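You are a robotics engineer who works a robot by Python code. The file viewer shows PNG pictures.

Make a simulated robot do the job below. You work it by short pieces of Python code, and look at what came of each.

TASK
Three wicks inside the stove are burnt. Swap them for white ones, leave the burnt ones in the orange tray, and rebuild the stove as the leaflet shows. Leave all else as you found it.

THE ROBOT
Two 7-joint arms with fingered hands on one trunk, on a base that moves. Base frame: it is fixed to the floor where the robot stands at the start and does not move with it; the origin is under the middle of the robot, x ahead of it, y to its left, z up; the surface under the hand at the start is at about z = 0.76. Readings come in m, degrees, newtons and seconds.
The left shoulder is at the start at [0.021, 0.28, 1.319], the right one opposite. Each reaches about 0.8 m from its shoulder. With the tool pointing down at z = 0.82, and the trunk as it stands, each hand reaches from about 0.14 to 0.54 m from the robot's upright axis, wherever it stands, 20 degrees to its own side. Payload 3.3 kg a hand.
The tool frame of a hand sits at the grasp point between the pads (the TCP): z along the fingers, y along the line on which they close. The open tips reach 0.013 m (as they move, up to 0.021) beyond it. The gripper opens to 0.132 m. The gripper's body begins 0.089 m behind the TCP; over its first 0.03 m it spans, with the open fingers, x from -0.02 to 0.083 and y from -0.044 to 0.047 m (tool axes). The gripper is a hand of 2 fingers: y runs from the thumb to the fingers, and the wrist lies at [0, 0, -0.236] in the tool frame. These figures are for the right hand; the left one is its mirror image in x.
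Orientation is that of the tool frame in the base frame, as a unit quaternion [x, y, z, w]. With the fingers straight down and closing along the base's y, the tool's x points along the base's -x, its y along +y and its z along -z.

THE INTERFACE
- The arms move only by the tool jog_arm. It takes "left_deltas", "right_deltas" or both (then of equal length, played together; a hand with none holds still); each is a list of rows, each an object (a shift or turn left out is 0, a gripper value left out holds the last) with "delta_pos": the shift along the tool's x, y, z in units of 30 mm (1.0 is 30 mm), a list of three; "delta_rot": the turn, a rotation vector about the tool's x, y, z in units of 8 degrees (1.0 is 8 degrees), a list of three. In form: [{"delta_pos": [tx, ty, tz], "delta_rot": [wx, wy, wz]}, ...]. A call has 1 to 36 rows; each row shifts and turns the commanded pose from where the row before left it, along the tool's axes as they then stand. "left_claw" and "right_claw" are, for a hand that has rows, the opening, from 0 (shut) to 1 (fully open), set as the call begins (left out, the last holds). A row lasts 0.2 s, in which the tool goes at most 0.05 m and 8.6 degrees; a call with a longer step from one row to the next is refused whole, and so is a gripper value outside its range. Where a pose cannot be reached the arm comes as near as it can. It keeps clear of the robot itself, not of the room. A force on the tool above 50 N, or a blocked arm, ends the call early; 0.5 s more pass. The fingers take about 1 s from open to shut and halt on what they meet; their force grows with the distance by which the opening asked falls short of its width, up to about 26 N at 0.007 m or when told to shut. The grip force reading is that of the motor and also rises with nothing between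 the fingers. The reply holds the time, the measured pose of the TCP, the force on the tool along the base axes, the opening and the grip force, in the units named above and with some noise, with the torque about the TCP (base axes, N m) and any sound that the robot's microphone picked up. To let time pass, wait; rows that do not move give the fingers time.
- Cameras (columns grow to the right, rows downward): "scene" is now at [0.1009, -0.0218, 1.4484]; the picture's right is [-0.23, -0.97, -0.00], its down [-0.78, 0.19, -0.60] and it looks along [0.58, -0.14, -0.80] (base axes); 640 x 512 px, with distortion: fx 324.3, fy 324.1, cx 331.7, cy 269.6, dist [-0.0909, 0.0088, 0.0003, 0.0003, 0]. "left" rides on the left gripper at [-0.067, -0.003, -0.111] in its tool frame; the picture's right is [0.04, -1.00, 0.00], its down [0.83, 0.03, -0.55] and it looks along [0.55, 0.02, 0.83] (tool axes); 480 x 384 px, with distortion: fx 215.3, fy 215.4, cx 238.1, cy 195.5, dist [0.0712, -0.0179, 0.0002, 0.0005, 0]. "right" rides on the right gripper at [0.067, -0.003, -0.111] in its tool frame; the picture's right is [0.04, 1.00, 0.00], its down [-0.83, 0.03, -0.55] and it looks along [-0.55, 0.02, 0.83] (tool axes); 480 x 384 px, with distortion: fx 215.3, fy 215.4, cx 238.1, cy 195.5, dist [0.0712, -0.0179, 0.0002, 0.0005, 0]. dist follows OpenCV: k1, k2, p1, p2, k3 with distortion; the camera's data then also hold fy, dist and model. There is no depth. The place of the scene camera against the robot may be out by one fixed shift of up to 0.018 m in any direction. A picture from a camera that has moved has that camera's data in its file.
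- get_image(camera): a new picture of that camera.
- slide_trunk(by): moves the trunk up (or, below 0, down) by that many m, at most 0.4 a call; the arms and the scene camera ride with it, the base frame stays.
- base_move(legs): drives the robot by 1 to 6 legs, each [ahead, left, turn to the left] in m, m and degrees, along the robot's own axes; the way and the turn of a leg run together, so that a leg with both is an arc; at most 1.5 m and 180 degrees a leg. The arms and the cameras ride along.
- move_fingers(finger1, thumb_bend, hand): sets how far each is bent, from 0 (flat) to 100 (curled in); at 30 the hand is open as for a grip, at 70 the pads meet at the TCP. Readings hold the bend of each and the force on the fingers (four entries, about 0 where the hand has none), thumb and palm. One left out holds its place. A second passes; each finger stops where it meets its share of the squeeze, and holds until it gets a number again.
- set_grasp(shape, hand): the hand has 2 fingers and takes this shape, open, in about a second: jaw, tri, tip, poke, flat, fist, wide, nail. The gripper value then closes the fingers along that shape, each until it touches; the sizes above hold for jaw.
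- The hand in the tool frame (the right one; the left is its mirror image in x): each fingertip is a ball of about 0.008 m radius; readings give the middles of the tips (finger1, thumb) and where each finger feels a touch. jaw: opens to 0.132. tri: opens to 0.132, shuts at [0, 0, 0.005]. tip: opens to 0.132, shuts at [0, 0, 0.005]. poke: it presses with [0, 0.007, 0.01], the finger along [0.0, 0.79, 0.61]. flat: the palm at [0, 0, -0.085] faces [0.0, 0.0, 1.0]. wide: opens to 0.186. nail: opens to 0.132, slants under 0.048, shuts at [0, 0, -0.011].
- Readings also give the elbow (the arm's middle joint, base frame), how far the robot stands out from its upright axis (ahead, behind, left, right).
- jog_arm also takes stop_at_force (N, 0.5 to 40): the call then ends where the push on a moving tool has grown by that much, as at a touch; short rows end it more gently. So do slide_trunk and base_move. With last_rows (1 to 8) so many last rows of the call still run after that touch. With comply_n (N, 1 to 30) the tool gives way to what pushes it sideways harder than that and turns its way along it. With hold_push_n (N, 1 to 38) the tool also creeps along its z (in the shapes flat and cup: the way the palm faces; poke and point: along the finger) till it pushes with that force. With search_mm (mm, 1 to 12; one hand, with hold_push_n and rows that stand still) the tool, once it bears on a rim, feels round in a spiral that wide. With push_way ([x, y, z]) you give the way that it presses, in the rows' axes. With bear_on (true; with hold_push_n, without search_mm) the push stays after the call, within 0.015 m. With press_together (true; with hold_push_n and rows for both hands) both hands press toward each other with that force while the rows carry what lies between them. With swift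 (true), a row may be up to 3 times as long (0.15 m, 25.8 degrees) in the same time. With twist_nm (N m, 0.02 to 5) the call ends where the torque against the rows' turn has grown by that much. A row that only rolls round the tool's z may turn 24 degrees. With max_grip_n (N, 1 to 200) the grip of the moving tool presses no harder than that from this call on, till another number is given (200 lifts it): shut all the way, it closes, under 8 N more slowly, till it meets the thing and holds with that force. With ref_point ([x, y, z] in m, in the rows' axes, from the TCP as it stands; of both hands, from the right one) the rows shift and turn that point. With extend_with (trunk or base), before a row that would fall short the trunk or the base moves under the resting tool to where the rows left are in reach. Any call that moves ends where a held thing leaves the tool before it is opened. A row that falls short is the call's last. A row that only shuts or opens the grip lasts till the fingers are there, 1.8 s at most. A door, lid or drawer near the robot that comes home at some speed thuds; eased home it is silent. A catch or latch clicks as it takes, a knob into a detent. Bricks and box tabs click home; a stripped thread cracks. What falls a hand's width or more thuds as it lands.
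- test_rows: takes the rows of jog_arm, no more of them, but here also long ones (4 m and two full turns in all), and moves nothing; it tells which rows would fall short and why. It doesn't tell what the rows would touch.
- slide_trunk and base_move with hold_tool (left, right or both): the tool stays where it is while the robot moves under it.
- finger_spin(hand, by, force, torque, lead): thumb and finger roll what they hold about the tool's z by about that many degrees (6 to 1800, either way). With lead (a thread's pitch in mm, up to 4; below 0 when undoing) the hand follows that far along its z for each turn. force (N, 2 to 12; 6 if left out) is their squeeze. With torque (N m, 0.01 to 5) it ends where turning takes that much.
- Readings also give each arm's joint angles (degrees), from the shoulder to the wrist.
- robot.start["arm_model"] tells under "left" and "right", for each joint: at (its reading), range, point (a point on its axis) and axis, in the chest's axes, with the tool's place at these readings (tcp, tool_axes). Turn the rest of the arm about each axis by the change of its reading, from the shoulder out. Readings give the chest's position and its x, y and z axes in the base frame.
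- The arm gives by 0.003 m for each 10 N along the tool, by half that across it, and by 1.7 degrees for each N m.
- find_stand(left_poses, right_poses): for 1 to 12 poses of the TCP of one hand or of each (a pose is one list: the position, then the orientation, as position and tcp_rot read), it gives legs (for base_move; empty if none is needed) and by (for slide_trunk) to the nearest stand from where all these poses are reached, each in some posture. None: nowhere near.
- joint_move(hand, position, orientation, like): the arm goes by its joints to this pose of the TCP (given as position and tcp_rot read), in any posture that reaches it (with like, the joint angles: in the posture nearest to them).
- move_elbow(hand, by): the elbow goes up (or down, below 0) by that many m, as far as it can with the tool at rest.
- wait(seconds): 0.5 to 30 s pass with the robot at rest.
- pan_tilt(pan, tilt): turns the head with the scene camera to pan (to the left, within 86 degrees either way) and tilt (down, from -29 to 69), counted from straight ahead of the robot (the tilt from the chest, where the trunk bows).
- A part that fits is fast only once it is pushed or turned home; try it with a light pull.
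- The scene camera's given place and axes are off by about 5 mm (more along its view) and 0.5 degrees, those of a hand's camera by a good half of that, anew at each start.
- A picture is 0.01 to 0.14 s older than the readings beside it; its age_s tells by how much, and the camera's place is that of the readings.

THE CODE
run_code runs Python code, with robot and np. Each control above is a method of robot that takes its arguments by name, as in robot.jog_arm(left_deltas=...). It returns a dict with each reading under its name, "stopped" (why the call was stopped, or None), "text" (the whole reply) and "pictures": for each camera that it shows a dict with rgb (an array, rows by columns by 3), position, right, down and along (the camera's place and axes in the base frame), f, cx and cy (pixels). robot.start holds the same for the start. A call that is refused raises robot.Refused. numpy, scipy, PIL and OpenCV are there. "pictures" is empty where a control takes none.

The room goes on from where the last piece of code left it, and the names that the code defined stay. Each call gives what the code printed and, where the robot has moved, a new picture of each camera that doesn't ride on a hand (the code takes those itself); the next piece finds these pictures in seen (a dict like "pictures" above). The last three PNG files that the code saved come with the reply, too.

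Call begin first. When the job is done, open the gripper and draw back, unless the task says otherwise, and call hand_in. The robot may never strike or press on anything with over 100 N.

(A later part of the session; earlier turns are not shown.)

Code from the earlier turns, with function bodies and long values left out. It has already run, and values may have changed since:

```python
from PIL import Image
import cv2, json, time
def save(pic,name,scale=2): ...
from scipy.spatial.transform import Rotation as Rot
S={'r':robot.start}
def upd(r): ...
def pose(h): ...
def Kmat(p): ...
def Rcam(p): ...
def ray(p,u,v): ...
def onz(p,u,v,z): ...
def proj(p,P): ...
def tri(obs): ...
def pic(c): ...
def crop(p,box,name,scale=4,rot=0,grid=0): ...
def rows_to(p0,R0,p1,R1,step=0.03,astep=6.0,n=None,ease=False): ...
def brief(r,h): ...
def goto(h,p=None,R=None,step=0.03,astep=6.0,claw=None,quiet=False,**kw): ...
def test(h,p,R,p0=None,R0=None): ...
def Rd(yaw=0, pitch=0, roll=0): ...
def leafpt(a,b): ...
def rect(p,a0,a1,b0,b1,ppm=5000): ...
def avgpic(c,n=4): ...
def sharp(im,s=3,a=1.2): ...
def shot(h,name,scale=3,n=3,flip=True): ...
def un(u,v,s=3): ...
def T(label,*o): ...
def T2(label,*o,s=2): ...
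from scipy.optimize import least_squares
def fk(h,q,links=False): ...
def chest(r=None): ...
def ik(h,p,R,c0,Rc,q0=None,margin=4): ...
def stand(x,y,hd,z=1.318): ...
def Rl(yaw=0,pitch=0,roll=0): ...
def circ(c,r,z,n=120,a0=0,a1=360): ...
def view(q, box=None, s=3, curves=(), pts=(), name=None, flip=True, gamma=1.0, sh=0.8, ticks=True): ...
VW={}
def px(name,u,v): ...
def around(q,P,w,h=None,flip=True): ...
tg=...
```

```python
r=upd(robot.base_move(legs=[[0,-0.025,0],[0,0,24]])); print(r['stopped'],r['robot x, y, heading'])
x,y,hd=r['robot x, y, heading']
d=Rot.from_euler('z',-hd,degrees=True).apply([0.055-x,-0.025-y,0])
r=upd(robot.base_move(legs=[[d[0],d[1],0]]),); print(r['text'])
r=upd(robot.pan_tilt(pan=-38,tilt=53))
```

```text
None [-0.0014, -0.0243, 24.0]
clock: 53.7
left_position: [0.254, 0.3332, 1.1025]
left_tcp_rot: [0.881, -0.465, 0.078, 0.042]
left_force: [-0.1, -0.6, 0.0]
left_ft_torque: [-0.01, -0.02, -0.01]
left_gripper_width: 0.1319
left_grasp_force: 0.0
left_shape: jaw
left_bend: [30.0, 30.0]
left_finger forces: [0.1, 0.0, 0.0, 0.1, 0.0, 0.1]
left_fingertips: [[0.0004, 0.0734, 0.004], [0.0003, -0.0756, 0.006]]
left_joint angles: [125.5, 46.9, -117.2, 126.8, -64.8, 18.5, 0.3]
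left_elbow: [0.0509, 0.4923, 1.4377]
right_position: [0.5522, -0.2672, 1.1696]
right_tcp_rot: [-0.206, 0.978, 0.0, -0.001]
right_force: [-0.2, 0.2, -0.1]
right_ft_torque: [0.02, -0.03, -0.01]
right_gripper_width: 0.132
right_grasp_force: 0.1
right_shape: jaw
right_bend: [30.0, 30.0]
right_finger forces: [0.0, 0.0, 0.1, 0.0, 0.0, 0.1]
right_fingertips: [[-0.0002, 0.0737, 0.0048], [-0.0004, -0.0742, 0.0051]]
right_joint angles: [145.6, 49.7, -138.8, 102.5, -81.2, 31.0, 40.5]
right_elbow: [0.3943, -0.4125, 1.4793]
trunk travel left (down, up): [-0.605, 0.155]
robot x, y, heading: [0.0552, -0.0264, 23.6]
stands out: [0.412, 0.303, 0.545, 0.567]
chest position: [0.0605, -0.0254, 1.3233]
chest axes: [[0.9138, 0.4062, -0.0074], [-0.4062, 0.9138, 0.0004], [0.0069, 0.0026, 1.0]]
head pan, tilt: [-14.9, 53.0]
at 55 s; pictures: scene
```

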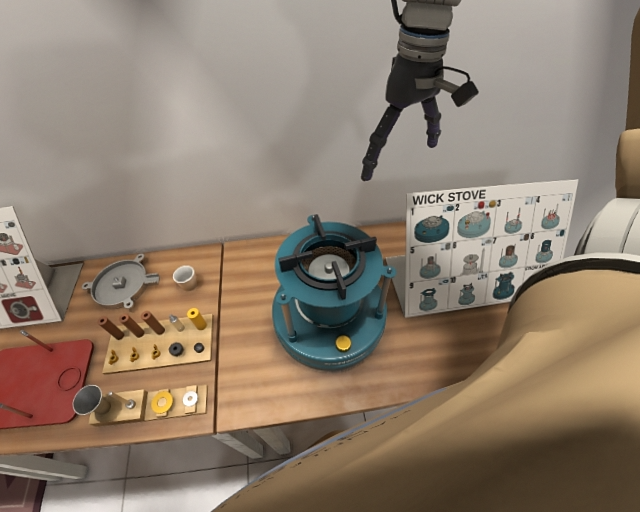

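```python
CAL=[]
def calshot(name=None):
    robot.wait(seconds=0.5)
    ps_=[];Ps=[];Qs=[]
    for i in range(3):
        r=upd(robot.get_image(camera='right')); ps_.append(r['pictures']['right'])
    q=dict(ps_[-1]); q['rgb']=np.clip(np.mean([x['rgb'].astype(float) for x in ps_],0)+.5,0,255).astype(np.uint8)
    q['sd']=np.std([x['position'] for x in ps_],0)
    for k in ['position','right','down','along']: q[k]=np.mean([x[k] for x in ps_],0)
    q['tcp']=pose('right'); CAL.append(q); return q
C0=np.array([0.5096,-0.137])
views=[((0.50,-0.2,1.13),0,0),((0.50,-0.14,1.10),25,0),((0.50,-0.16,1.10),55,5),((0.50,-0.16,1.11),85,0),((0.49,-0.18,1.13),40,20),((0.48,-0.2,1.12),0,20),((0.50,-0.14,1.11),-25,0),((0.49,-0.14,1.12),-55,5),((0.49,-0.15,1.11),-80,0),((0.47,-0.25,1.10),-45,15),((0.46,-0.35,1.08),-20,20),((0.47,-0.42,1.05),-10,25),((0.48,-0.3,1.12),-10,-10)]
for P,yaw,pit in views:
    r=goto('right',P,Rd(yaw,pit),quiet=True)
    q=calshot(); print(pose('right')[0]-P,r['stopped'],q['sd'],np.round(S['r']['right_joint angles']))
mos=np.vstack([np.hstack([np.rot90(q['rgb'],2) for q in (CAL+CAL[:3])[i*4:i*4+4]]) for i in range(4)])
Image.fromarray(mos).resize((1440,1152)).save('a.png')
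```

```text
[0.0016 0.0007 0.0006] None [0. 0. 0.] [ 136.   47. -127.  119.  -75.   25.   89.]
[-0.0018  0.0012 -0.0009] None [0. 0. 0.] [ 129.   37. -126.  116.  -67.   22.   73.]
[ 0.0012 -0.0016  0.001 ] None [0. 0. 0.] [ 131.   46. -126.  122.  -67.   16.   41.]
[ 0.0011  0.0021 -0.0009] None [0. 0. 0.] [ 131.   40. -127.  117.  -69.   23.   10.]
[-0.0012 -0.0021  0.0002] None [0. 0. 0.] [ 142.   61. -125.  142.  -69.    6.   62.]
[0.005  0.0104 0.0063] None [0. 0. 0.] [ 155.   46. -147.  144.  -54.    1.   85.]
[0.0012 0.0001 0.0007] None [0. 0. 0.] [ 130.   37. -124.  114.  -69.   24.  122.]
[ 0.0012  0.0013 -0.0013] None [0. 0. 0.] [ 130.   33. -121.  118.  -73.   24.  157.]
[0.0015 0.0001 0.0018] None [0. 0. 0.] [ 121.   42. -109.  117.  -82.   21.  173.]
[ 0.0009 -0.0008  0.0006] None [0. 0. 0.] [ 139.   44. -132.  141.  -76.   11.  153.]
[0.0097 0.0808 0.0182] None [0. 0. 0.] [ 149.   43. -146.  144.  -67.    7.  148.]
[-0.0005  0.1508  0.0483] None [0. 0. 0.] [ 149.   43. -146.  144.  -67.    7.  148.]
[-0.0022 -0.002  -0.0017] None [0. 0. 0.] [ 151.   61. -147.  116.  -80.   32.   76.]
at 82 s; pictures: scene, a.png
```

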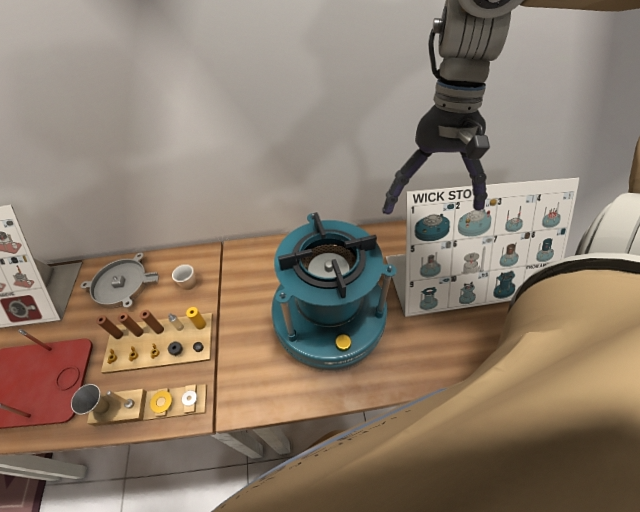

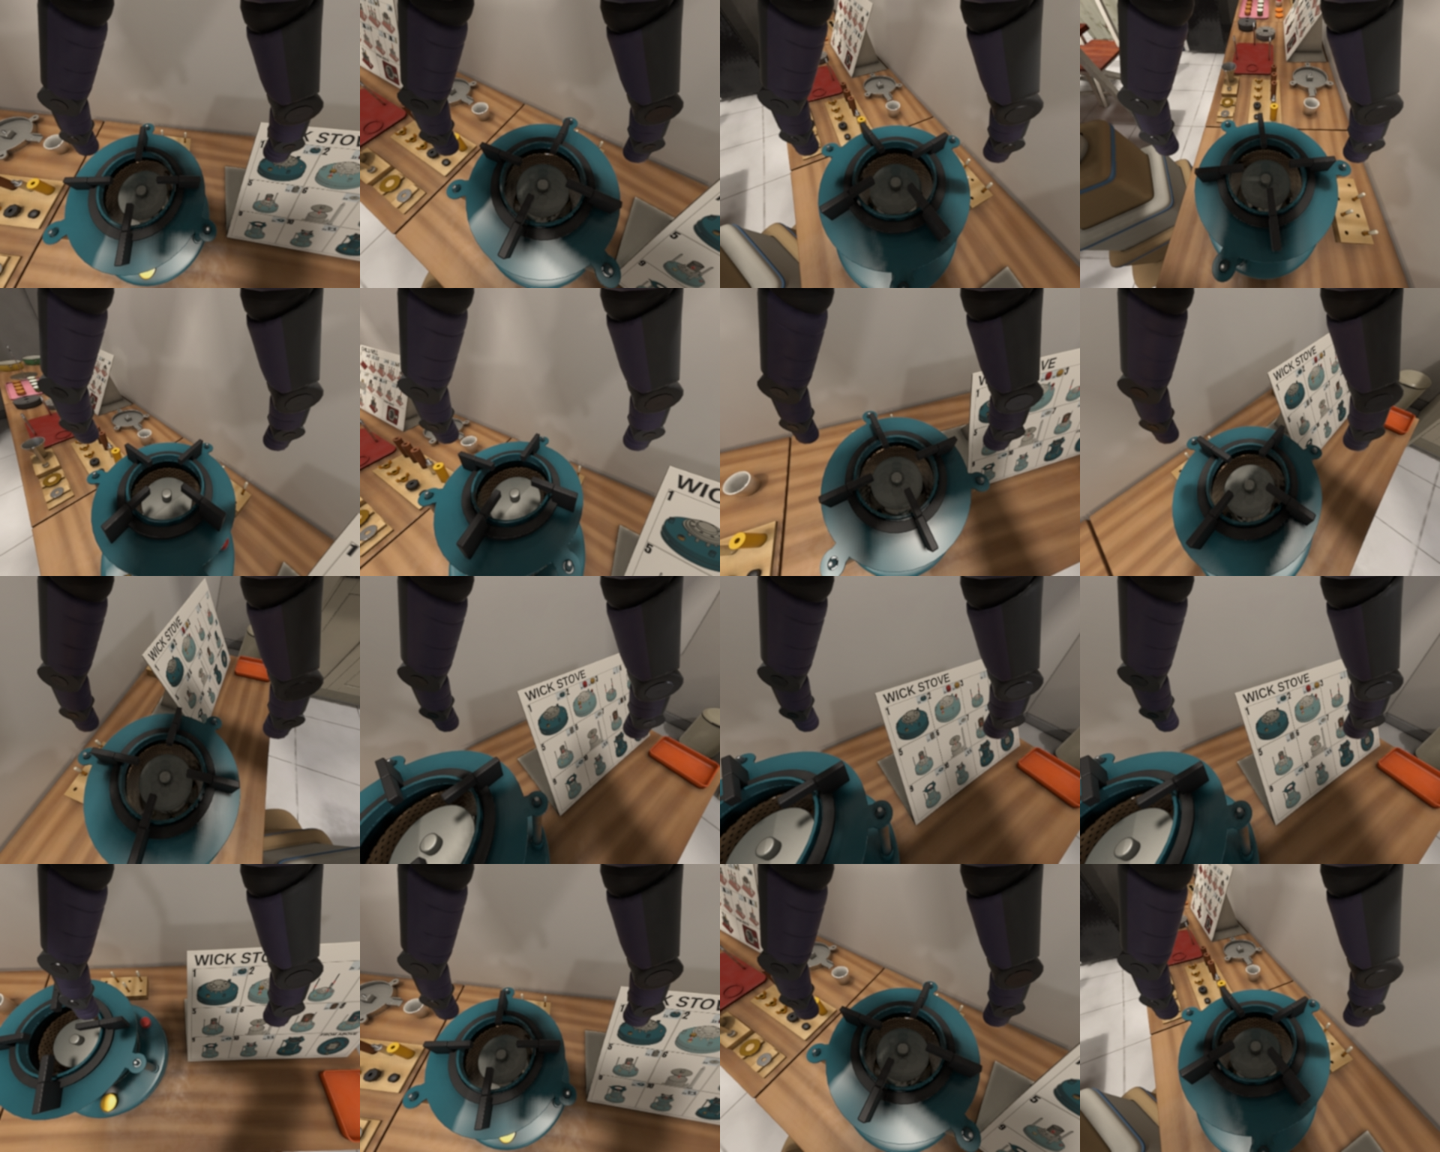

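```python
# mask of fingers from the min variance over the views
stack=np.array([q['rgb'].astype(float) for q in CAL]); mx=stack.max(0).max(2)
fm=(mx<125).astype(np.uint8); fm[:170]=0
fm=cv2.dilate(cv2.morphologyEx(fm,cv2.MORPH_OPEN,np.ones((7,7))),np.ones((25,25)))
MASK=((1-fm)*255).astype(np.uint8)
sift=cv2.SIFT_create(contrastThreshold=0.012,edgeThreshold=8)
def feats(q):
    g=cv2.cvtColor(q['rgb'],cv2.COLOR_RGB2GRAY); g=cv2.resize(g,None,fx=2,fy=2,interpolation=cv2.INTER_CUBIC)
    k,d=sift.detectAndCompute(g,cv2.resize(MASK,None,fx=2,fy=2,interpolation=cv2.INTER_NEAREST))
    uv=(np.array([x.pt for x in k])-0.25+.5)/2-.5
    n=cv2.undistortPointsIter(uv.reshape(-1,1,2),Kmat(q),np.array(q['dist'],float),None,None,(3,50,1e-9))[:,0]
    d=np.sqrt(d/d.sum(1,keepdims=True)).astype(np.float32)
    return uv,np.c_[n,np.ones(len(n))],d,np.array([x.size for x in k])/2
use=[q for i,q in enumerate(CAL) if i!=11]
F=[feats(q) for q in use]
bf=cv2.BFMatcher()
M=[]
for i in range(len(use)):
    for j in range(i+1,len(use)):
        mm=bf.knnMatch(F[i][2],F[j][2],k=2)
        b=use[j]['position']-use[i]['position']
        for m,n in mm:
            if m.distance<0.8*n.distance and F[i][3][m.queryIdx]<9:
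                a1=Rcam(use[i])@F[i][1][m.queryIdx]; a2=Rcam(use[j])@F[j][1][m.trainIdx]
                a1/=np.linalg.norm(a1);a2/=np.linalg.norm(a2)
                st_=np.linalg.lstsq(np.c_[a1,-a2],b,rcond=None)[0]
                X1=use[i]['position']+a1*st_[0];X2=use[j]['position']+a2*st_[1]
                if st_.min()>0.1 and np.linalg.norm(X1-X2)/st_.mean()<0.03 and -0.1<X1[2]<1.1: M.append((i,m.queryIdx,j,m.trainIdx))
print(len(M))
par={}
def fnd(a):
    while par.setdefault(a,a)!=a: a=par[a]
    return a
for i,a,j,b in M: par[fnd((i,a))]=fnd((j,b))
tr={}
for k in list(par): tr.setdefault(fnd(k),[]).append(k)
tr=[t for t in tr.values() if len(set(i for i,_ in t))==len(t) and len(t)>=2]
print(len(tr),np.bincount([len(t) for t in tr]))
def resid(x,tr,ret=False):
    dR=Rot.from_rotvec(x[:3]*0.01).as_matrix(); out=[];Xs=[]
    Rs=[Rcam(q)@dR for q in use]; Ps=[q['position']+Rcam(q)@x[3:6]*0.001 for q in use]
    for t in tr:
        D=np.array([Rs[i]@F[i][1][a] for i,a in t]); D/=np.linalg.norm(D,axis=1)[:,None]; O=np.array([Ps[i] for i,a in t])
        Mm=np.eye(3)[None]-D[:,:,None]*D[:,None,:]
        X=np.linalg.solve(Mm.sum(0)+1e-12*np.eye(3),np.einsum('nij,nj->i',Mm,O)); Xs.append(X)
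        Q=np.array([Rs[i].T@(X-Ps[i]) for i,a in t]); e=(Q[:,:2]/Q[:,2:]-np.array([F[i][1][a][:2] for i,a in t]))*215
        out.append(e.ravel())
    return (out,Xs) if ret else np.r_[np.concatenate(out),x[:3]/0.5*0.3,x[3:6]/3*0.3]
t3=[t for t in tr if len(t)>=3]
s=least_squares(resid,np.zeros(6),args=(tr,),loss='cauchy',f_scale=0.4)
print(s.x,np.median(np.abs(resid(np.zeros(6),tr))),np.median(np.abs(resid(s.x,tr))),np.sqrt(np.diag(np.linalg.inv(s.jac.T@s.jac)))*0.4)
s3=least_squares(resid,np.zeros(6),args=(t3,),loss='cauchy',f_scale=0.4)
print(s3.x,np.median(np.abs(resid(np.zeros(6),t3))),np.median(np.abs(resid(s3.x,t3))),np.sqrt(np.diag(np.linalg.inv(s3.jac.T@s3.jac)))*0.4)
```

```text
2005
756 [  0   0 457 162  66  52  16   3]
[ 0.0598  0.2724 -0.2879 -0.6925 -0.723   2.4067] 0.18512301005511128 0.15594308700409676 [0.0553 0.0538 0.046  0.2193 0.288  0.2127]
[ 0.1265  0.2832 -0.3347 -0.4654 -0.3225  2.3646] 0.2455637073258291 0.19828185264036235 [0.0648 0.0647 0.0535 0.2712 0.3391 0.2396]
at 82 s; pictures: none, as the robot has not moved
```

```python
from scipy.ndimage import map_coordinates, gaussian_filter
XC=np.array([0.09,0.278,-0.31,-0.58,-0.52,2.38])
def cor(q,x=None):
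    x=XC if x is None else x
    q0=q.get('raw',q); o=dict(q0); o['raw']=q0
    R=Rcam(q0)@Rot.from_rotvec(x[:3]*0.01).as_matrix()
    o['position']=q0['position']+Rcam(q0)@x[3:6]*0.001; o['right'],o['down'],o['along']=R.T
    return o
def edges(q,P,w=3.0,thr=4,mask=None):
    # P: ordered 3D samples; returns index, edge pixel, normal
    uv=proj(q,P); t=np.gradient(uv,axis=0); t/=np.linalg.norm(t,axis=1)[:,None]+1e-9; n=np.c_[-t[:,1],t[:,0]]
    ds=np.arange(-w-1,w+1.01,0.25); im=np.sqrt(q['rgb'].astype(float))*16
    pr=0
    prof=[]
    for c in range(3):
        acc=0
        for o in (-1,0,1):
            xy=uv[:,None,:]+n[:,None,:]*ds[None,:,None]+t[:,None,:]*o
            acc=acc+map_coordinates(im[...,c],[xy[...,1],xy[...,0]],order=1,mode='nearest')/3
        prof.append(acc)
    prof=gaussian_filter(np.array(prof),(0,0,1.5))
    g=np.linalg.norm(np.gradient(prof,axis=2),axis=0)*4
    g=g[:,3:-3]; d2=ds[3:-3]; k=g.argmax(1); H,W=im.shape[:2]
    ok=(k>0)&(k<len(d2)-1)&(g.max(1)>thr)&(uv[:,0]>4)&(uv[:,0]<W-5)&(uv[:,1]>4)&(uv[:,1]<H-5)
    if mask is not None:
        ok&=mask[np.clip(uv[:,1],0,H-1).astype(int),np.clip(uv[:,0],0,W-1).astype(int)]>0
    idx=np.where(ok)[0]; k=k[idx]
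    a,b,c=g[idx,k-1],g[idx,k],g[idx,k+1]; off=d2[k]+0.25*0.5*(a-c)/(a-2*b+c-1e-9)
    return idx,uv[idx]+n[idx]*off[:,None],n[idx]
def fitcirc(qs,x0,fix=(),ws=(5,3,2),side=None,mask=MASK,n=120,thr=4,verbose=True):
    # x0=(cx,cy,z,r); side: None all, 'far'/'near' half as seen from the camera, or half-angle tuple
    x=np.array(x0,float); free=[i for i in range(4) if i not in fix]
    for w in ws:
        data=[]
        for q in qs:
            a0,a1=0,360
            if side:
                ac=np.degrees(np.arctan2(q['position'][1]-x[1],q['position'][0]-x[0]))+(180 if side[0]=='far' else 0); a0,a1=ac-side[1],ac+side[1]
            idx,e,nn=edges(q,circ(x,x[3],x[2],n,a0,a1),w,thr,mask); 
            if len(idx): data.append((q,a0,a1,idx,e,nn))
        def f(y):
            z=x.copy(); z[free]=y*0.001
            return np.concatenate([((proj(q,circ(z,z[3],z[2],n,a0,a1)[idx])-e)*nn).sum(1) for q,a0,a1,idx,e,nn in data])
        s=least_squares(f,x[free]*1000,loss='cauchy',f_scale=0.5); x[free]=s.x*0.001
    if verbose: print('circle',x,'n',len(s.fun),'med',np.median(np.abs(s.fun)).round(2))
    return x
QC=[cor(q) for q in CAL]
pl=fitcirc(QC[:9],(0.5096,-0.137,0.996,0.1))
for i in range(9): fitcirc([QC[i]],pl,fix=(2,3))
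ring=fitcirc(QC[:9],(pl[0],pl[1],1.002,0.068),side=('far',90),ws=(3,2))
col=fitcirc(QC[:9],(pl[0],pl[1],1.008,0.055),ws=(3,2))
for nm,i in [('a',1),('b',4)]:
    view(QC[i],around(QC[i],[*pl[:2],1.0],260,210),5,[circ(c,c[3],c[2]) for c in (pl,ring,col)],name=nm,gamma=0.7)
```

```text
circle [ 0.509  -0.1363  0.995   0.0998] n 876 med 0.41
circle [ 0.5087 -0.1357  0.995   0.0998] n 93 med 0.19
circle [ 0.5096 -0.1359  0.995   0.0998] n 110 med 0.31
circle [ 0.5086 -0.1371  0.995   0.0998] n 105 med 0.23
circle [ 0.5087 -0.1365  0.995   0.0998] n 102 med 0.11
circle [ 0.5099 -0.1361  0.995   0.0998] n 96 med 0.35
circle [ 0.5089 -0.1358  0.995   0.0998] n 96 med 0.29
circle [ 0.5098 -0.1363  0.995   0.0998] n 107 med 0.2
circle [ 0.5098 -0.1372  0.995   0.0998] n 97 med 0.33
circle [ 0.5101 -0.1368  0.995   0.0998] n 91 med 0.2
circle [ 0.5092 -0.1364  1.0018  0.0682] n 992 med 0.31
circle [ 0.5089 -0.1365  1.0092  0.0551] n 804 med 0.56
at 82 s; pictures: a.png, b.png
```

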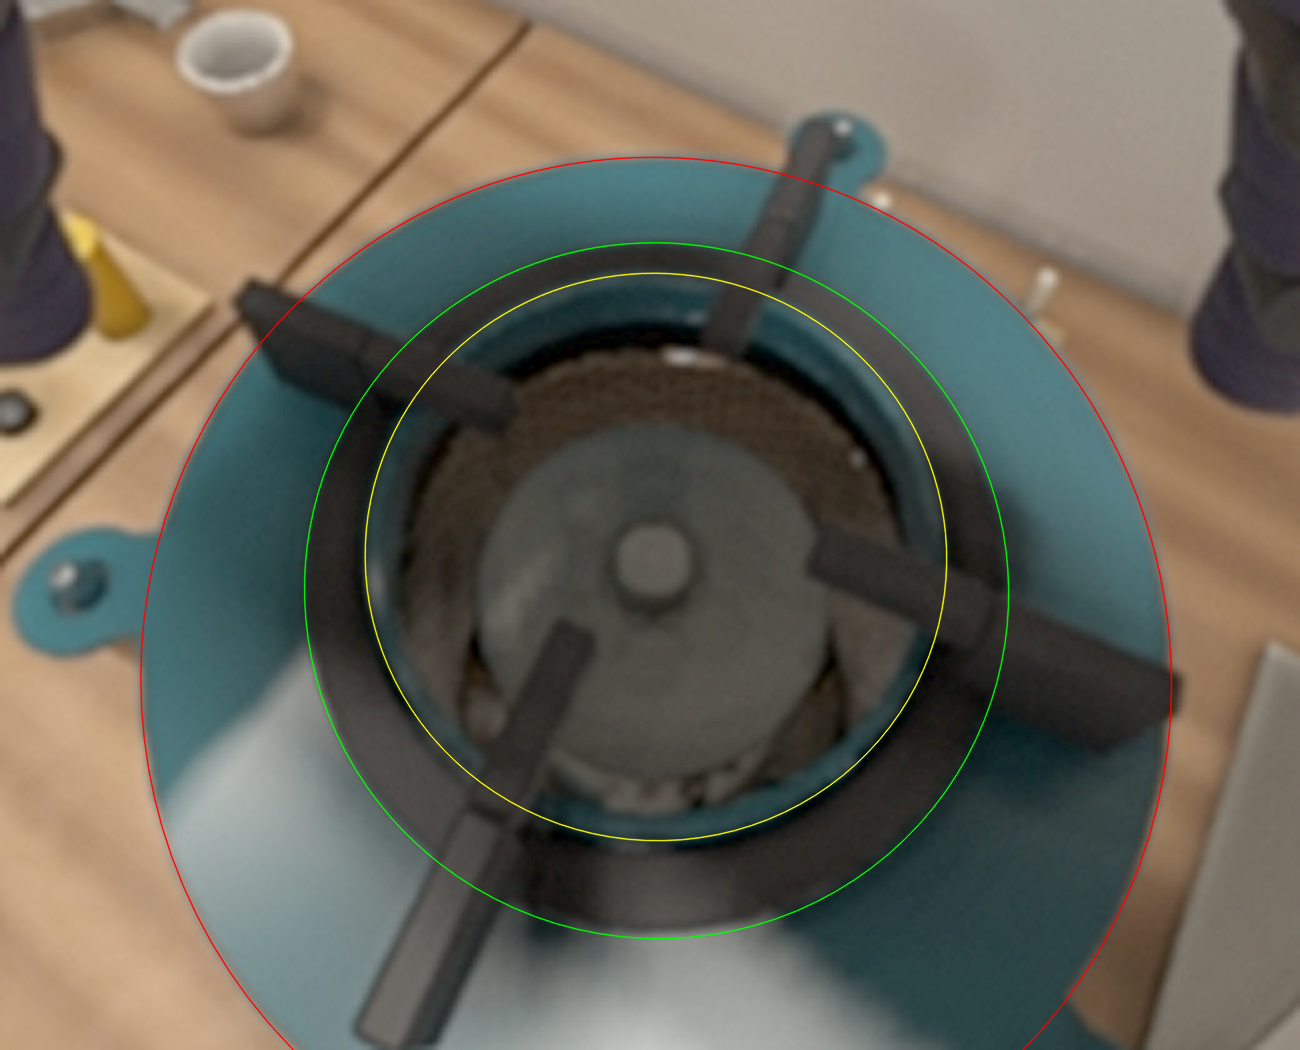

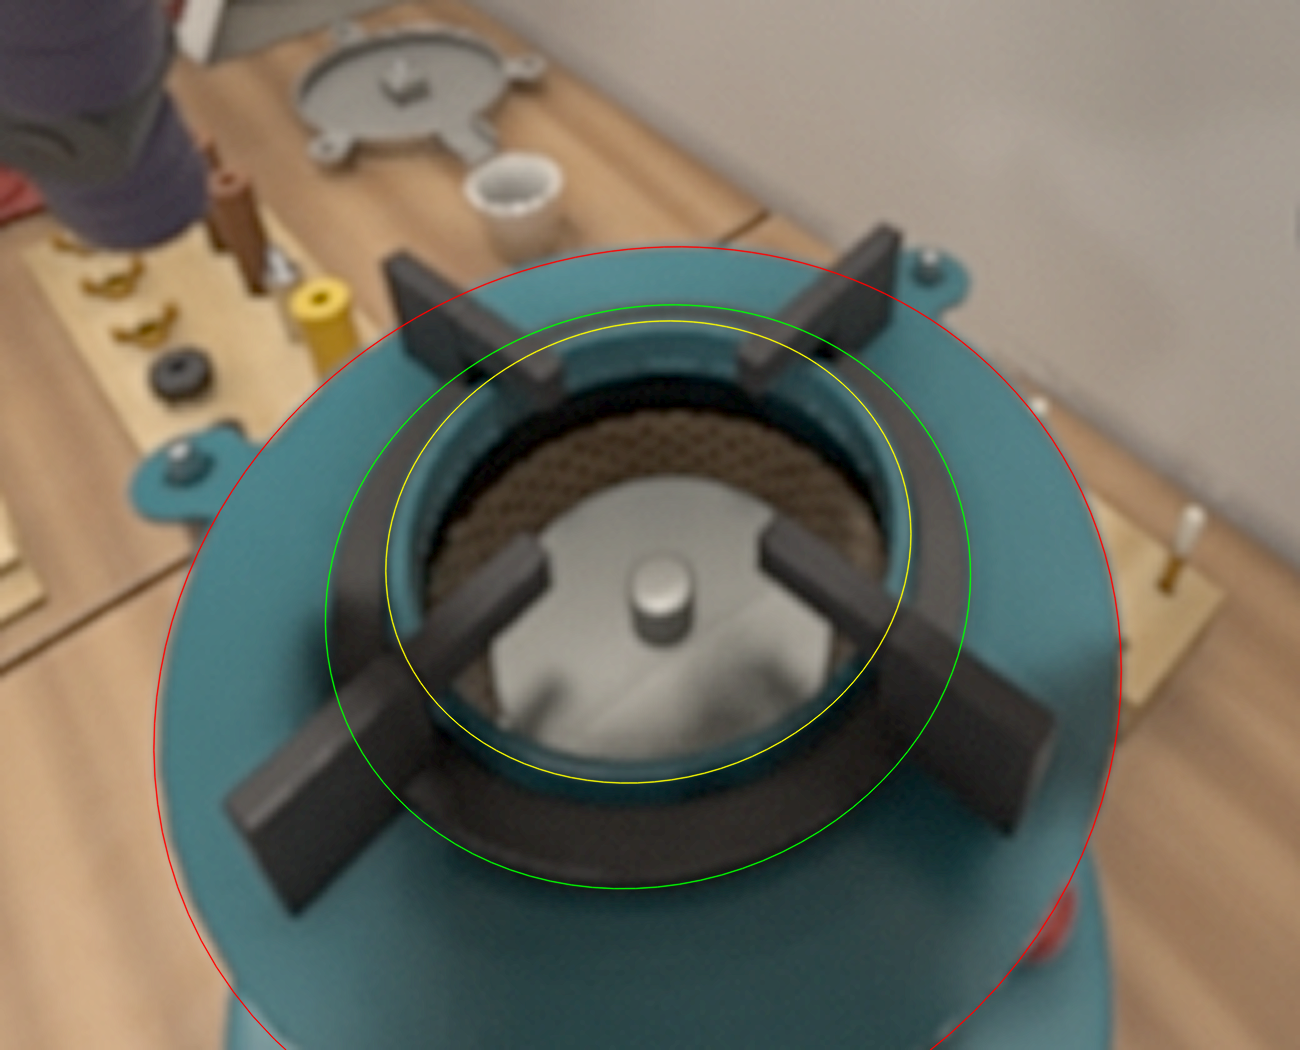

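```python
C0=np.array([0.5092,-0.1364])
def fin_top(c,ang,r0,r1,th,z):
    a=np.radians(ang); e=np.array([np.cos(a),np.sin(a)]); n=np.array([-e[1],e[0]])
    return np.array([[*(c+e*r+n*t),z] for r,t in [(r0,-th/2),(r1,-th/2),(r1,th/2),(r0,th/2),(r0,-th/2)]])
def fin_end(c,ang,r1,th,z0,z1):
    a=np.radians(ang); e=np.array([np.cos(a),np.sin(a)]); n=np.array([-e[1],e[0]])
    return np.array([[*(c+e*r1+n*t),z] for z,t in [(z0,-th/2),(z1,-th/2),(z1,th/2),(z0,th/2),(z0,-th/2)]])
for nm,i in [('a',0),('b',4),('c',7)]:
    cv=[fin_top(C0,3+90*k,0.03,0.088,0.007,1.026) for k in range(4)]+[fin_end(C0,3+90*k,0.088,0.007,0.996,1.026) for k in range(4)]+[circ(C0+0.111*np.array([np.cos(np.radians(a)),np.sin(np.radians(a))]),0.012,0.996) for a in (3,123,-117)]
    view(QC[i],around(QC[i],[*pl[:2],1.0],260,210),5,cv,name=nm,gamma=0.6)
```

```text
at 82 s; pictures: a.png, b.png, c.png
```

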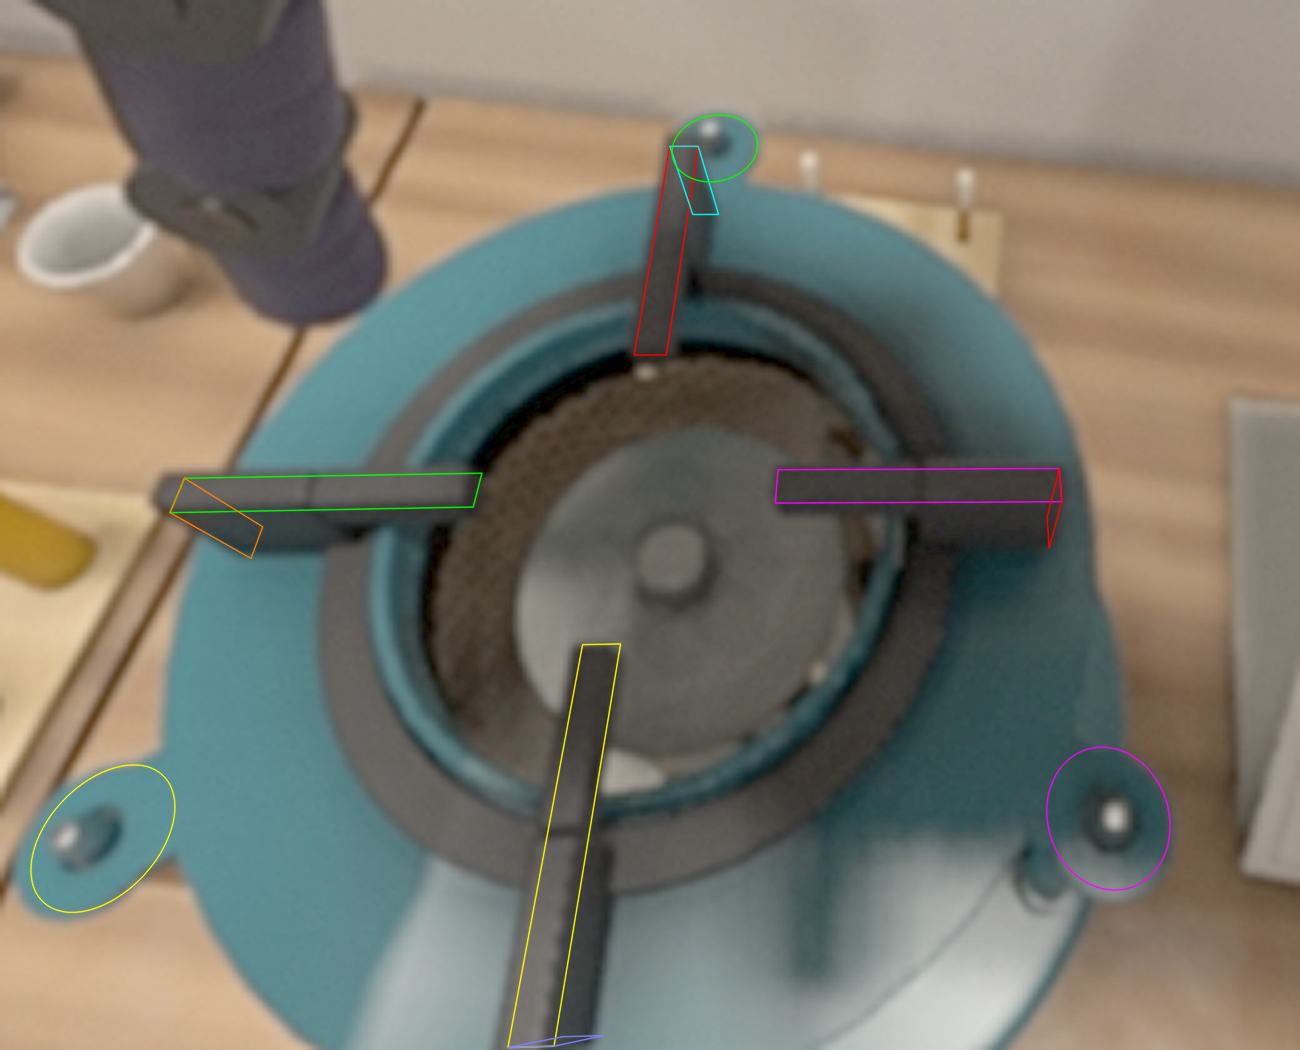

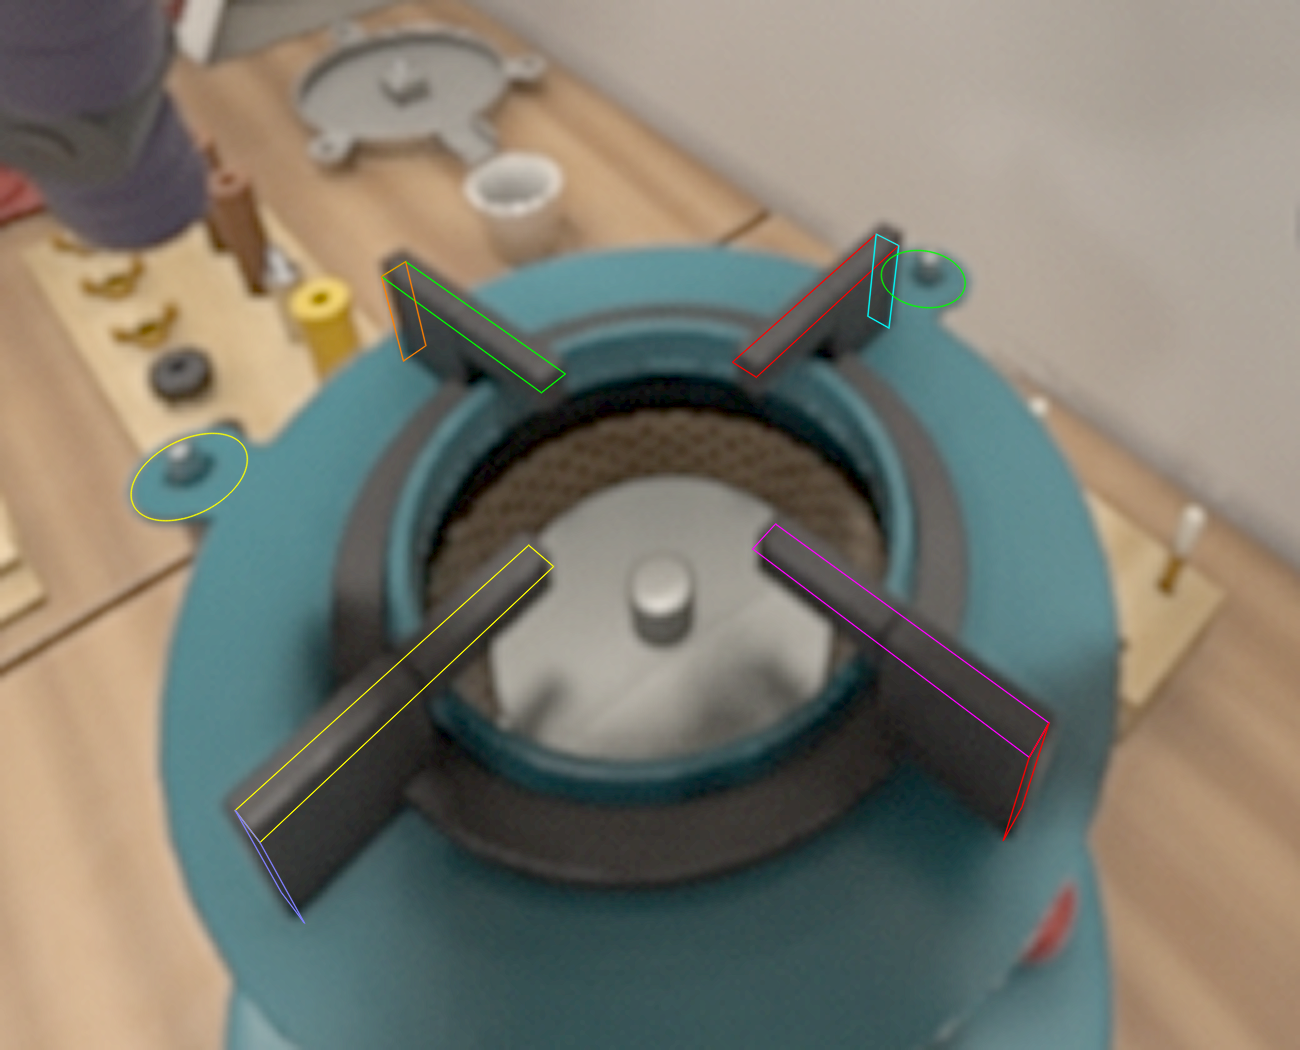

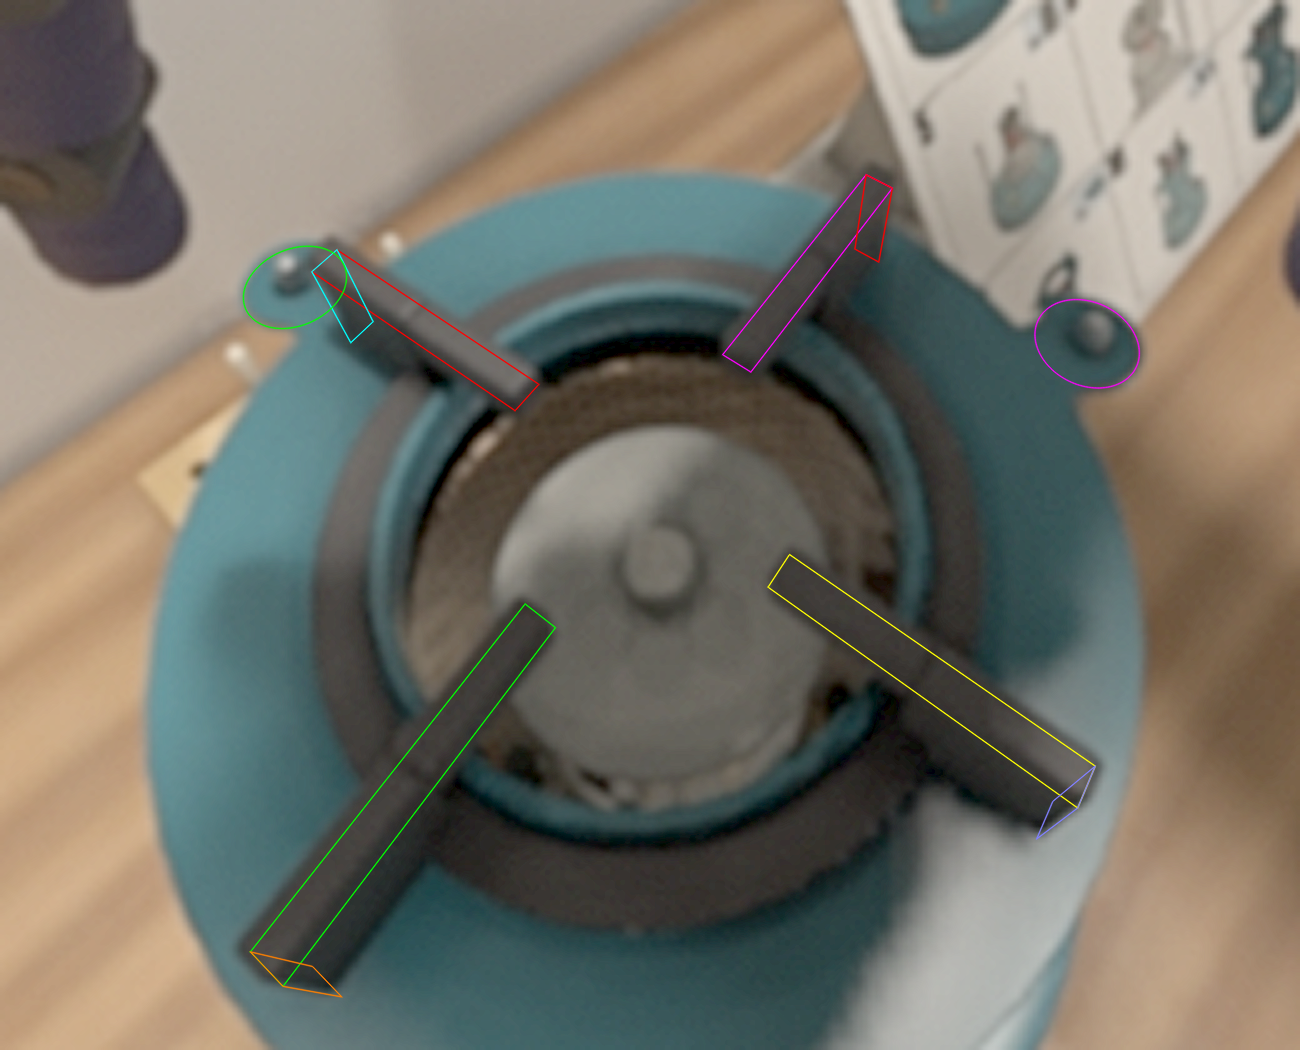

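```python
def goto(h,p=None,R=None,step=0.03,astep=6.0,claw=None,quiet=False,fix=0,**kw):
    p0,R0=pose(h)
    if p is None: p=p0
    if R is None: R=R0
    p=np.array(p,float)
    rows=rows_to(p0,R0,p,R,step,astep)
    for i in range(0,len(rows),36):
        a={h+'_deltas':rows[i:i+36]}
        if claw is not None: a[h+'_claw']=claw
        r=upd(robot.jog_arm(**a,**kw))
        if r['stopped']: break
    short='out of reach' in r['text']
    for k in range(fix):
        if r['stopped'] or short: break
        pe,Re=pose(h)
        if np.linalg.norm(pe-p)<0.0004 and np.degrees((Re.inv()*R).magnitude())<0.25: break
        r=upd(robot.jog_arm(**{h+'_deltas':rows_to(pe,Re,p,R,n=1)+[{}]}))
    pe,Re=pose(h); e=np.linalg.norm(pe-p); ea=np.degrees((Re.inv()*R).magnitude())
    if not quiet or short or r['stopped'] or e>0.005:
        brief(r,h); print('   err mm',np.round((pe-p)*1000,1),'deg %.2f'%ea)
    r['bad']=bool(short or r['stopped'] or e>0.005)
    return r
def brief(r,h):
    print(h,'pos',np.array(r[h+'_position']),'F',r[h+'_force'],'T',r[h+'_ft_torque'],'w',r[h+'_gripper_width'],'g',r[h+'_grasp_force'],'ff',r[h+'_finger forces'],'stop',r['stopped'], 't',r['clock'])
    extra=[l for l in r['text'].split('\n') if not (l.startswith('left_') or l.startswith('right_') or 'joints allow a turn' in l or l.split(':')[0] in ('clock','trunk travel left (down, up)','robot x, y, heading','stands out','chest position','chest axes','head pan, tilt'))]
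    if extra: print('   >>',' | '.join(extra))
def testpath(h,wps):
    p0,R0=pose(h); rows=[]
    for p,R in wps:
        rows+=rows_to(p0,R0,p,R,n=3); p0,R0=np.array(p),R
    print(robot.test_rows(**{h+'_deltas':rows})['text'])
goto('right',[*C0,1.10],Rd(3),fix=3)
r=upd(robot.set_grasp(shape='wide',hand='right')); print(r['right_fingertips'],r['right_bend'],r['right_gripper_width'])
q=calshot(); view(cor(q),name='a')
for cl in [0.95,0.8,0.72,1.0]:
    r=upd(robot.jog_arm(right_deltas=[{}]*3,right_claw=cl)); print(cl,r['right_fingertips'],r['right_bend'],r['right_gripper_width'])
testpath('right',[([*C0,1.02],Rd(3)),([*C0,1.06],Rd(3)),([0.45,-0.33,1.05],Rd(3)),([0.42,-0.33,0.9],Rd(3)),([0.365,-0.315,0.85],Rd(3)),([0.365,-0.315,0.77],Rd(3))])
testpath('right',[([*C0,1.02],Rd(3)),([*C0,1.06],Rd(3)),([0.44,-0.38,1.03],Rd(3)),([0.39,-0.45,0.93],Rd(3)),([0.33,-0.505,0.85],Rd(-27)),([0.33,-0.505,0.77],Rd(-27))])
testpath('right',[([*C0,1.14],Rd(3)),([0.39,0.05,1.14],Rd(3)),([0.39,0.05,0.86],Rd(3)),([0.53,0.065,0.85],Rd(3)),([0.61,0.02,0.84],Rd(3))])
print(S['r']['chest position'])
```

```text
right pos [ 0.5106 -0.1364  1.1016] F [0.3, -0.3, -0.3] T [-0.01, 0.0, -0.02] w 0.132 g 0.0 ff [0.0, 0.0, 0.1, 0.0, 0.0, 0.0] stop None t 85.0
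   err mm [1.4 0.  1.6] deg 0.16
[[-0.0005, 0.1018, -0.0122], [0.0005, -0.1017, -0.0146]] [3.0, 0.0] 0.1858
0.95 [[-0.0007, 0.0969, -0.0089], [-0.0004, -0.0962, -0.0112]] [8.0, 0.0] 0.1763
0.8 [[-0.0002, 0.0825, 0.0003], [0.0008, -0.0834, 0.0]] [23.0, 18.0] 0.1479
0.72 [[-0.0001, 0.0754, 0.0058], [-0.0001, -0.0752, 0.0048]] [29.0, 30.0] 0.1336
1.0 [[-0.0004, 0.1019, -0.0118], [-0.0001, -0.1011, -0.0151]] [3.0, 0.0] 0.1852
right hand would fall short: row 9 (row 9: joint 3, 5 at its end (1 is at the shoulder); short by 0.004 m and 0.0 degrees; another posture of the arm reaches the last pose; with extend_with the robot looks for a place from which the rows are in reach)
right fingertips at the last pose, as now bent (base frame): [[0.36, -0.213, 0.78], [0.371, -0.416, 0.782]]
right hand would fall short: row 9, 10, 11, 12, 13, 14, 15, 16, 17, 18 (row 9: joint 3, 5 at its end (1 is at the shoulder); short by 0.048 m and 0.0 degrees; another posture of the arm reaches the last pose; with extend_with the robot looks for a place from which the rows are in reach)
right fingertips at the last pose, as now bent (base frame): [[0.377, -0.414, 0.779], [0.286, -0.595, 0.781]]
right hand would fall short: row 14, 15 (row 14: joint 3 at its end (1 is at the shoulder); short by 0.026 m and 0.0 degrees; the last pose is in reach with the trunk moved by -0.15 m; with extend_with the robot looks for a place from which the rows are in reach)
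right fingertips at the last pose, as now bent (base frame): [[0.603, 0.123, 0.853], [0.614, -0.08, 0.855]]
[0.0618, -0.0245, 1.3187]
at 92 s; pictures: scene, a.png
```

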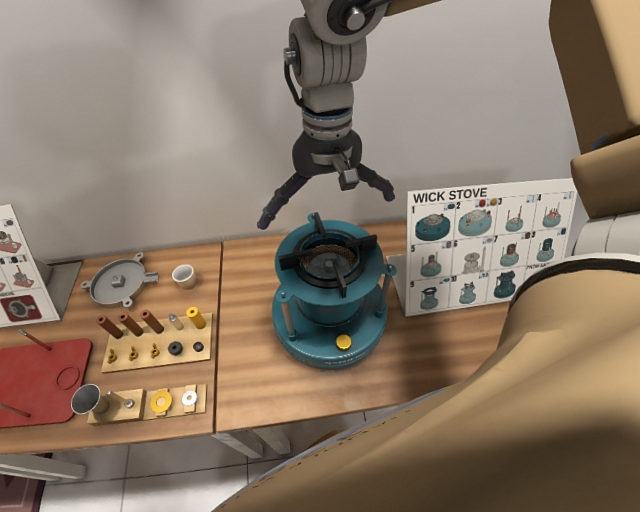

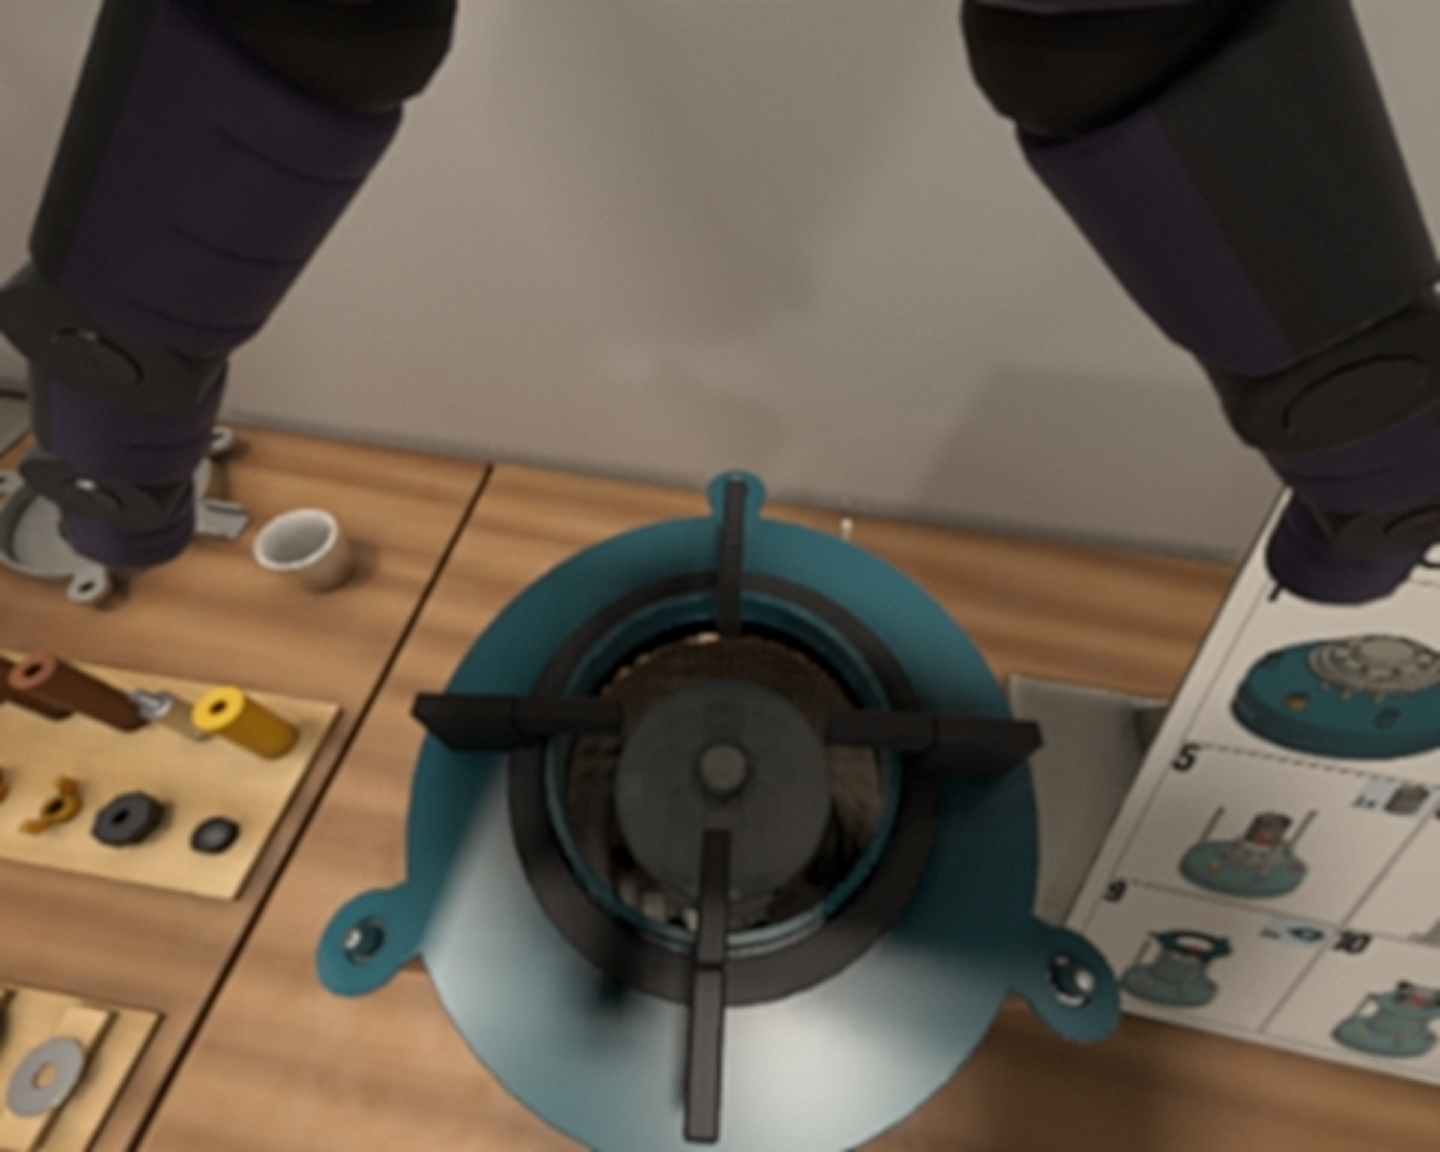

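```python
for i in range(4):
    r=upd(robot.wait(seconds=0.5)); q=pic('right'); print('wait',r['right_position'],r['right_tcp_rot'],q['position'],r['chest position'])
for d in [(0,0,0),(1,0,0),(1,0,0),(-1,0,0),(-1,0,0),(0,1,0),(0,-1,0),(0,0,1),(0,0,-1),(0.3,0,0),(0.3,0,0),(0.3,0,0)]:
    r=upd(robot.jog_arm(right_deltas=[{'delta_pos':[x/30 for x in d]}])); a=r['right_position']
    r=upd(robot.wait(seconds=0.5)); print(d,a,r['right_position'],r['chest position'])
ps=pic('scene'); view(ps,(240,110,420,290),6,name='a',flip=False)
```

```text
wait [0.5106, -0.1364, 1.1017] [-0.026, 1.0, -0.001, -0.001] [ 0.442  -0.142   1.2128] [0.0618, -0.0245, 1.3187]
wait [0.5106, -0.1364, 1.1017] [-0.026, 1.0, -0.001, -0.001] [ 0.442  -0.142   1.2128] [0.0618, -0.0245, 1.3187]
wait [0.5106, -0.1364, 1.1017] [-0.026, 1.0, -0.001, -0.001] [ 0.442  -0.142   1.2128] [0.0618, -0.0245, 1.3187]
wait [0.5106, -0.1364, 1.1017] [-0.026, 1.0, -0.001, -0.001] [ 0.442  -0.142   1.2128] [0.0618, -0.0245, 1.3187]
(0, 0, 0) [0.5106, -0.1364, 1.1017] [0.5106, -0.1364, 1.1017] [0.0618, -0.0245, 1.3187]
(1, 0, 0) [0.5094, -0.1362, 1.1005] [0.5095, -0.1362, 1.1005] [0.0618, -0.0245, 1.3187]
(1, 0, 0) [0.5077, -0.1377, 1.1004] [0.5078, -0.1377, 1.1004] [0.0618, -0.0245, 1.3187]
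(-1, 0, 0) [0.5093, -0.1367, 1.1018] [0.5094, -0.1367, 1.1018] [0.0618, -0.0245, 1.3187]
(-1, 0, 0) [0.508, -0.1365, 1.1007] [0.5079, -0.1364, 1.1007] [0.0618, -0.0245, 1.3187]
(0, 1, 0) [0.5098, -0.1355, 1.1012] [0.5097, -0.1355, 1.1012] [0.0618, -0.0245, 1.3187]
(0, -1, 0) [0.5083, -0.1379, 1.0998] [0.5084, -0.1379, 1.0999] [0.0618, -0.0245, 1.3187]
(0, 0, 1) [0.5083, -0.1379, 1.0998] [0.5083, -0.1379, 1.0998] [0.0618, -0.0245, 1.3187]
(0, 0, -1) [0.5083, -0.1379, 1.0998] [0.5083, -0.1379, 1.0998] [0.0618, -0.0245, 1.3187]
(0.3, 0, 0) [0.5092, -0.1368, 1.1023] [0.5093, -0.1368, 1.1023] [0.0618, -0.0245, 1.3187]
(0.3, 0, 0) [0.5093, -0.1369, 1.102] [0.5093, -0.137, 1.1018] [0.0618, -0.0245, 1.3187]
(0.3, 0, 0) [0.5093, -0.137, 1.1018] [0.5093, -0.137, 1.1019] [0.0618, -0.0245, 1.3187]
at 105 s; pictures: scene, a.png
```

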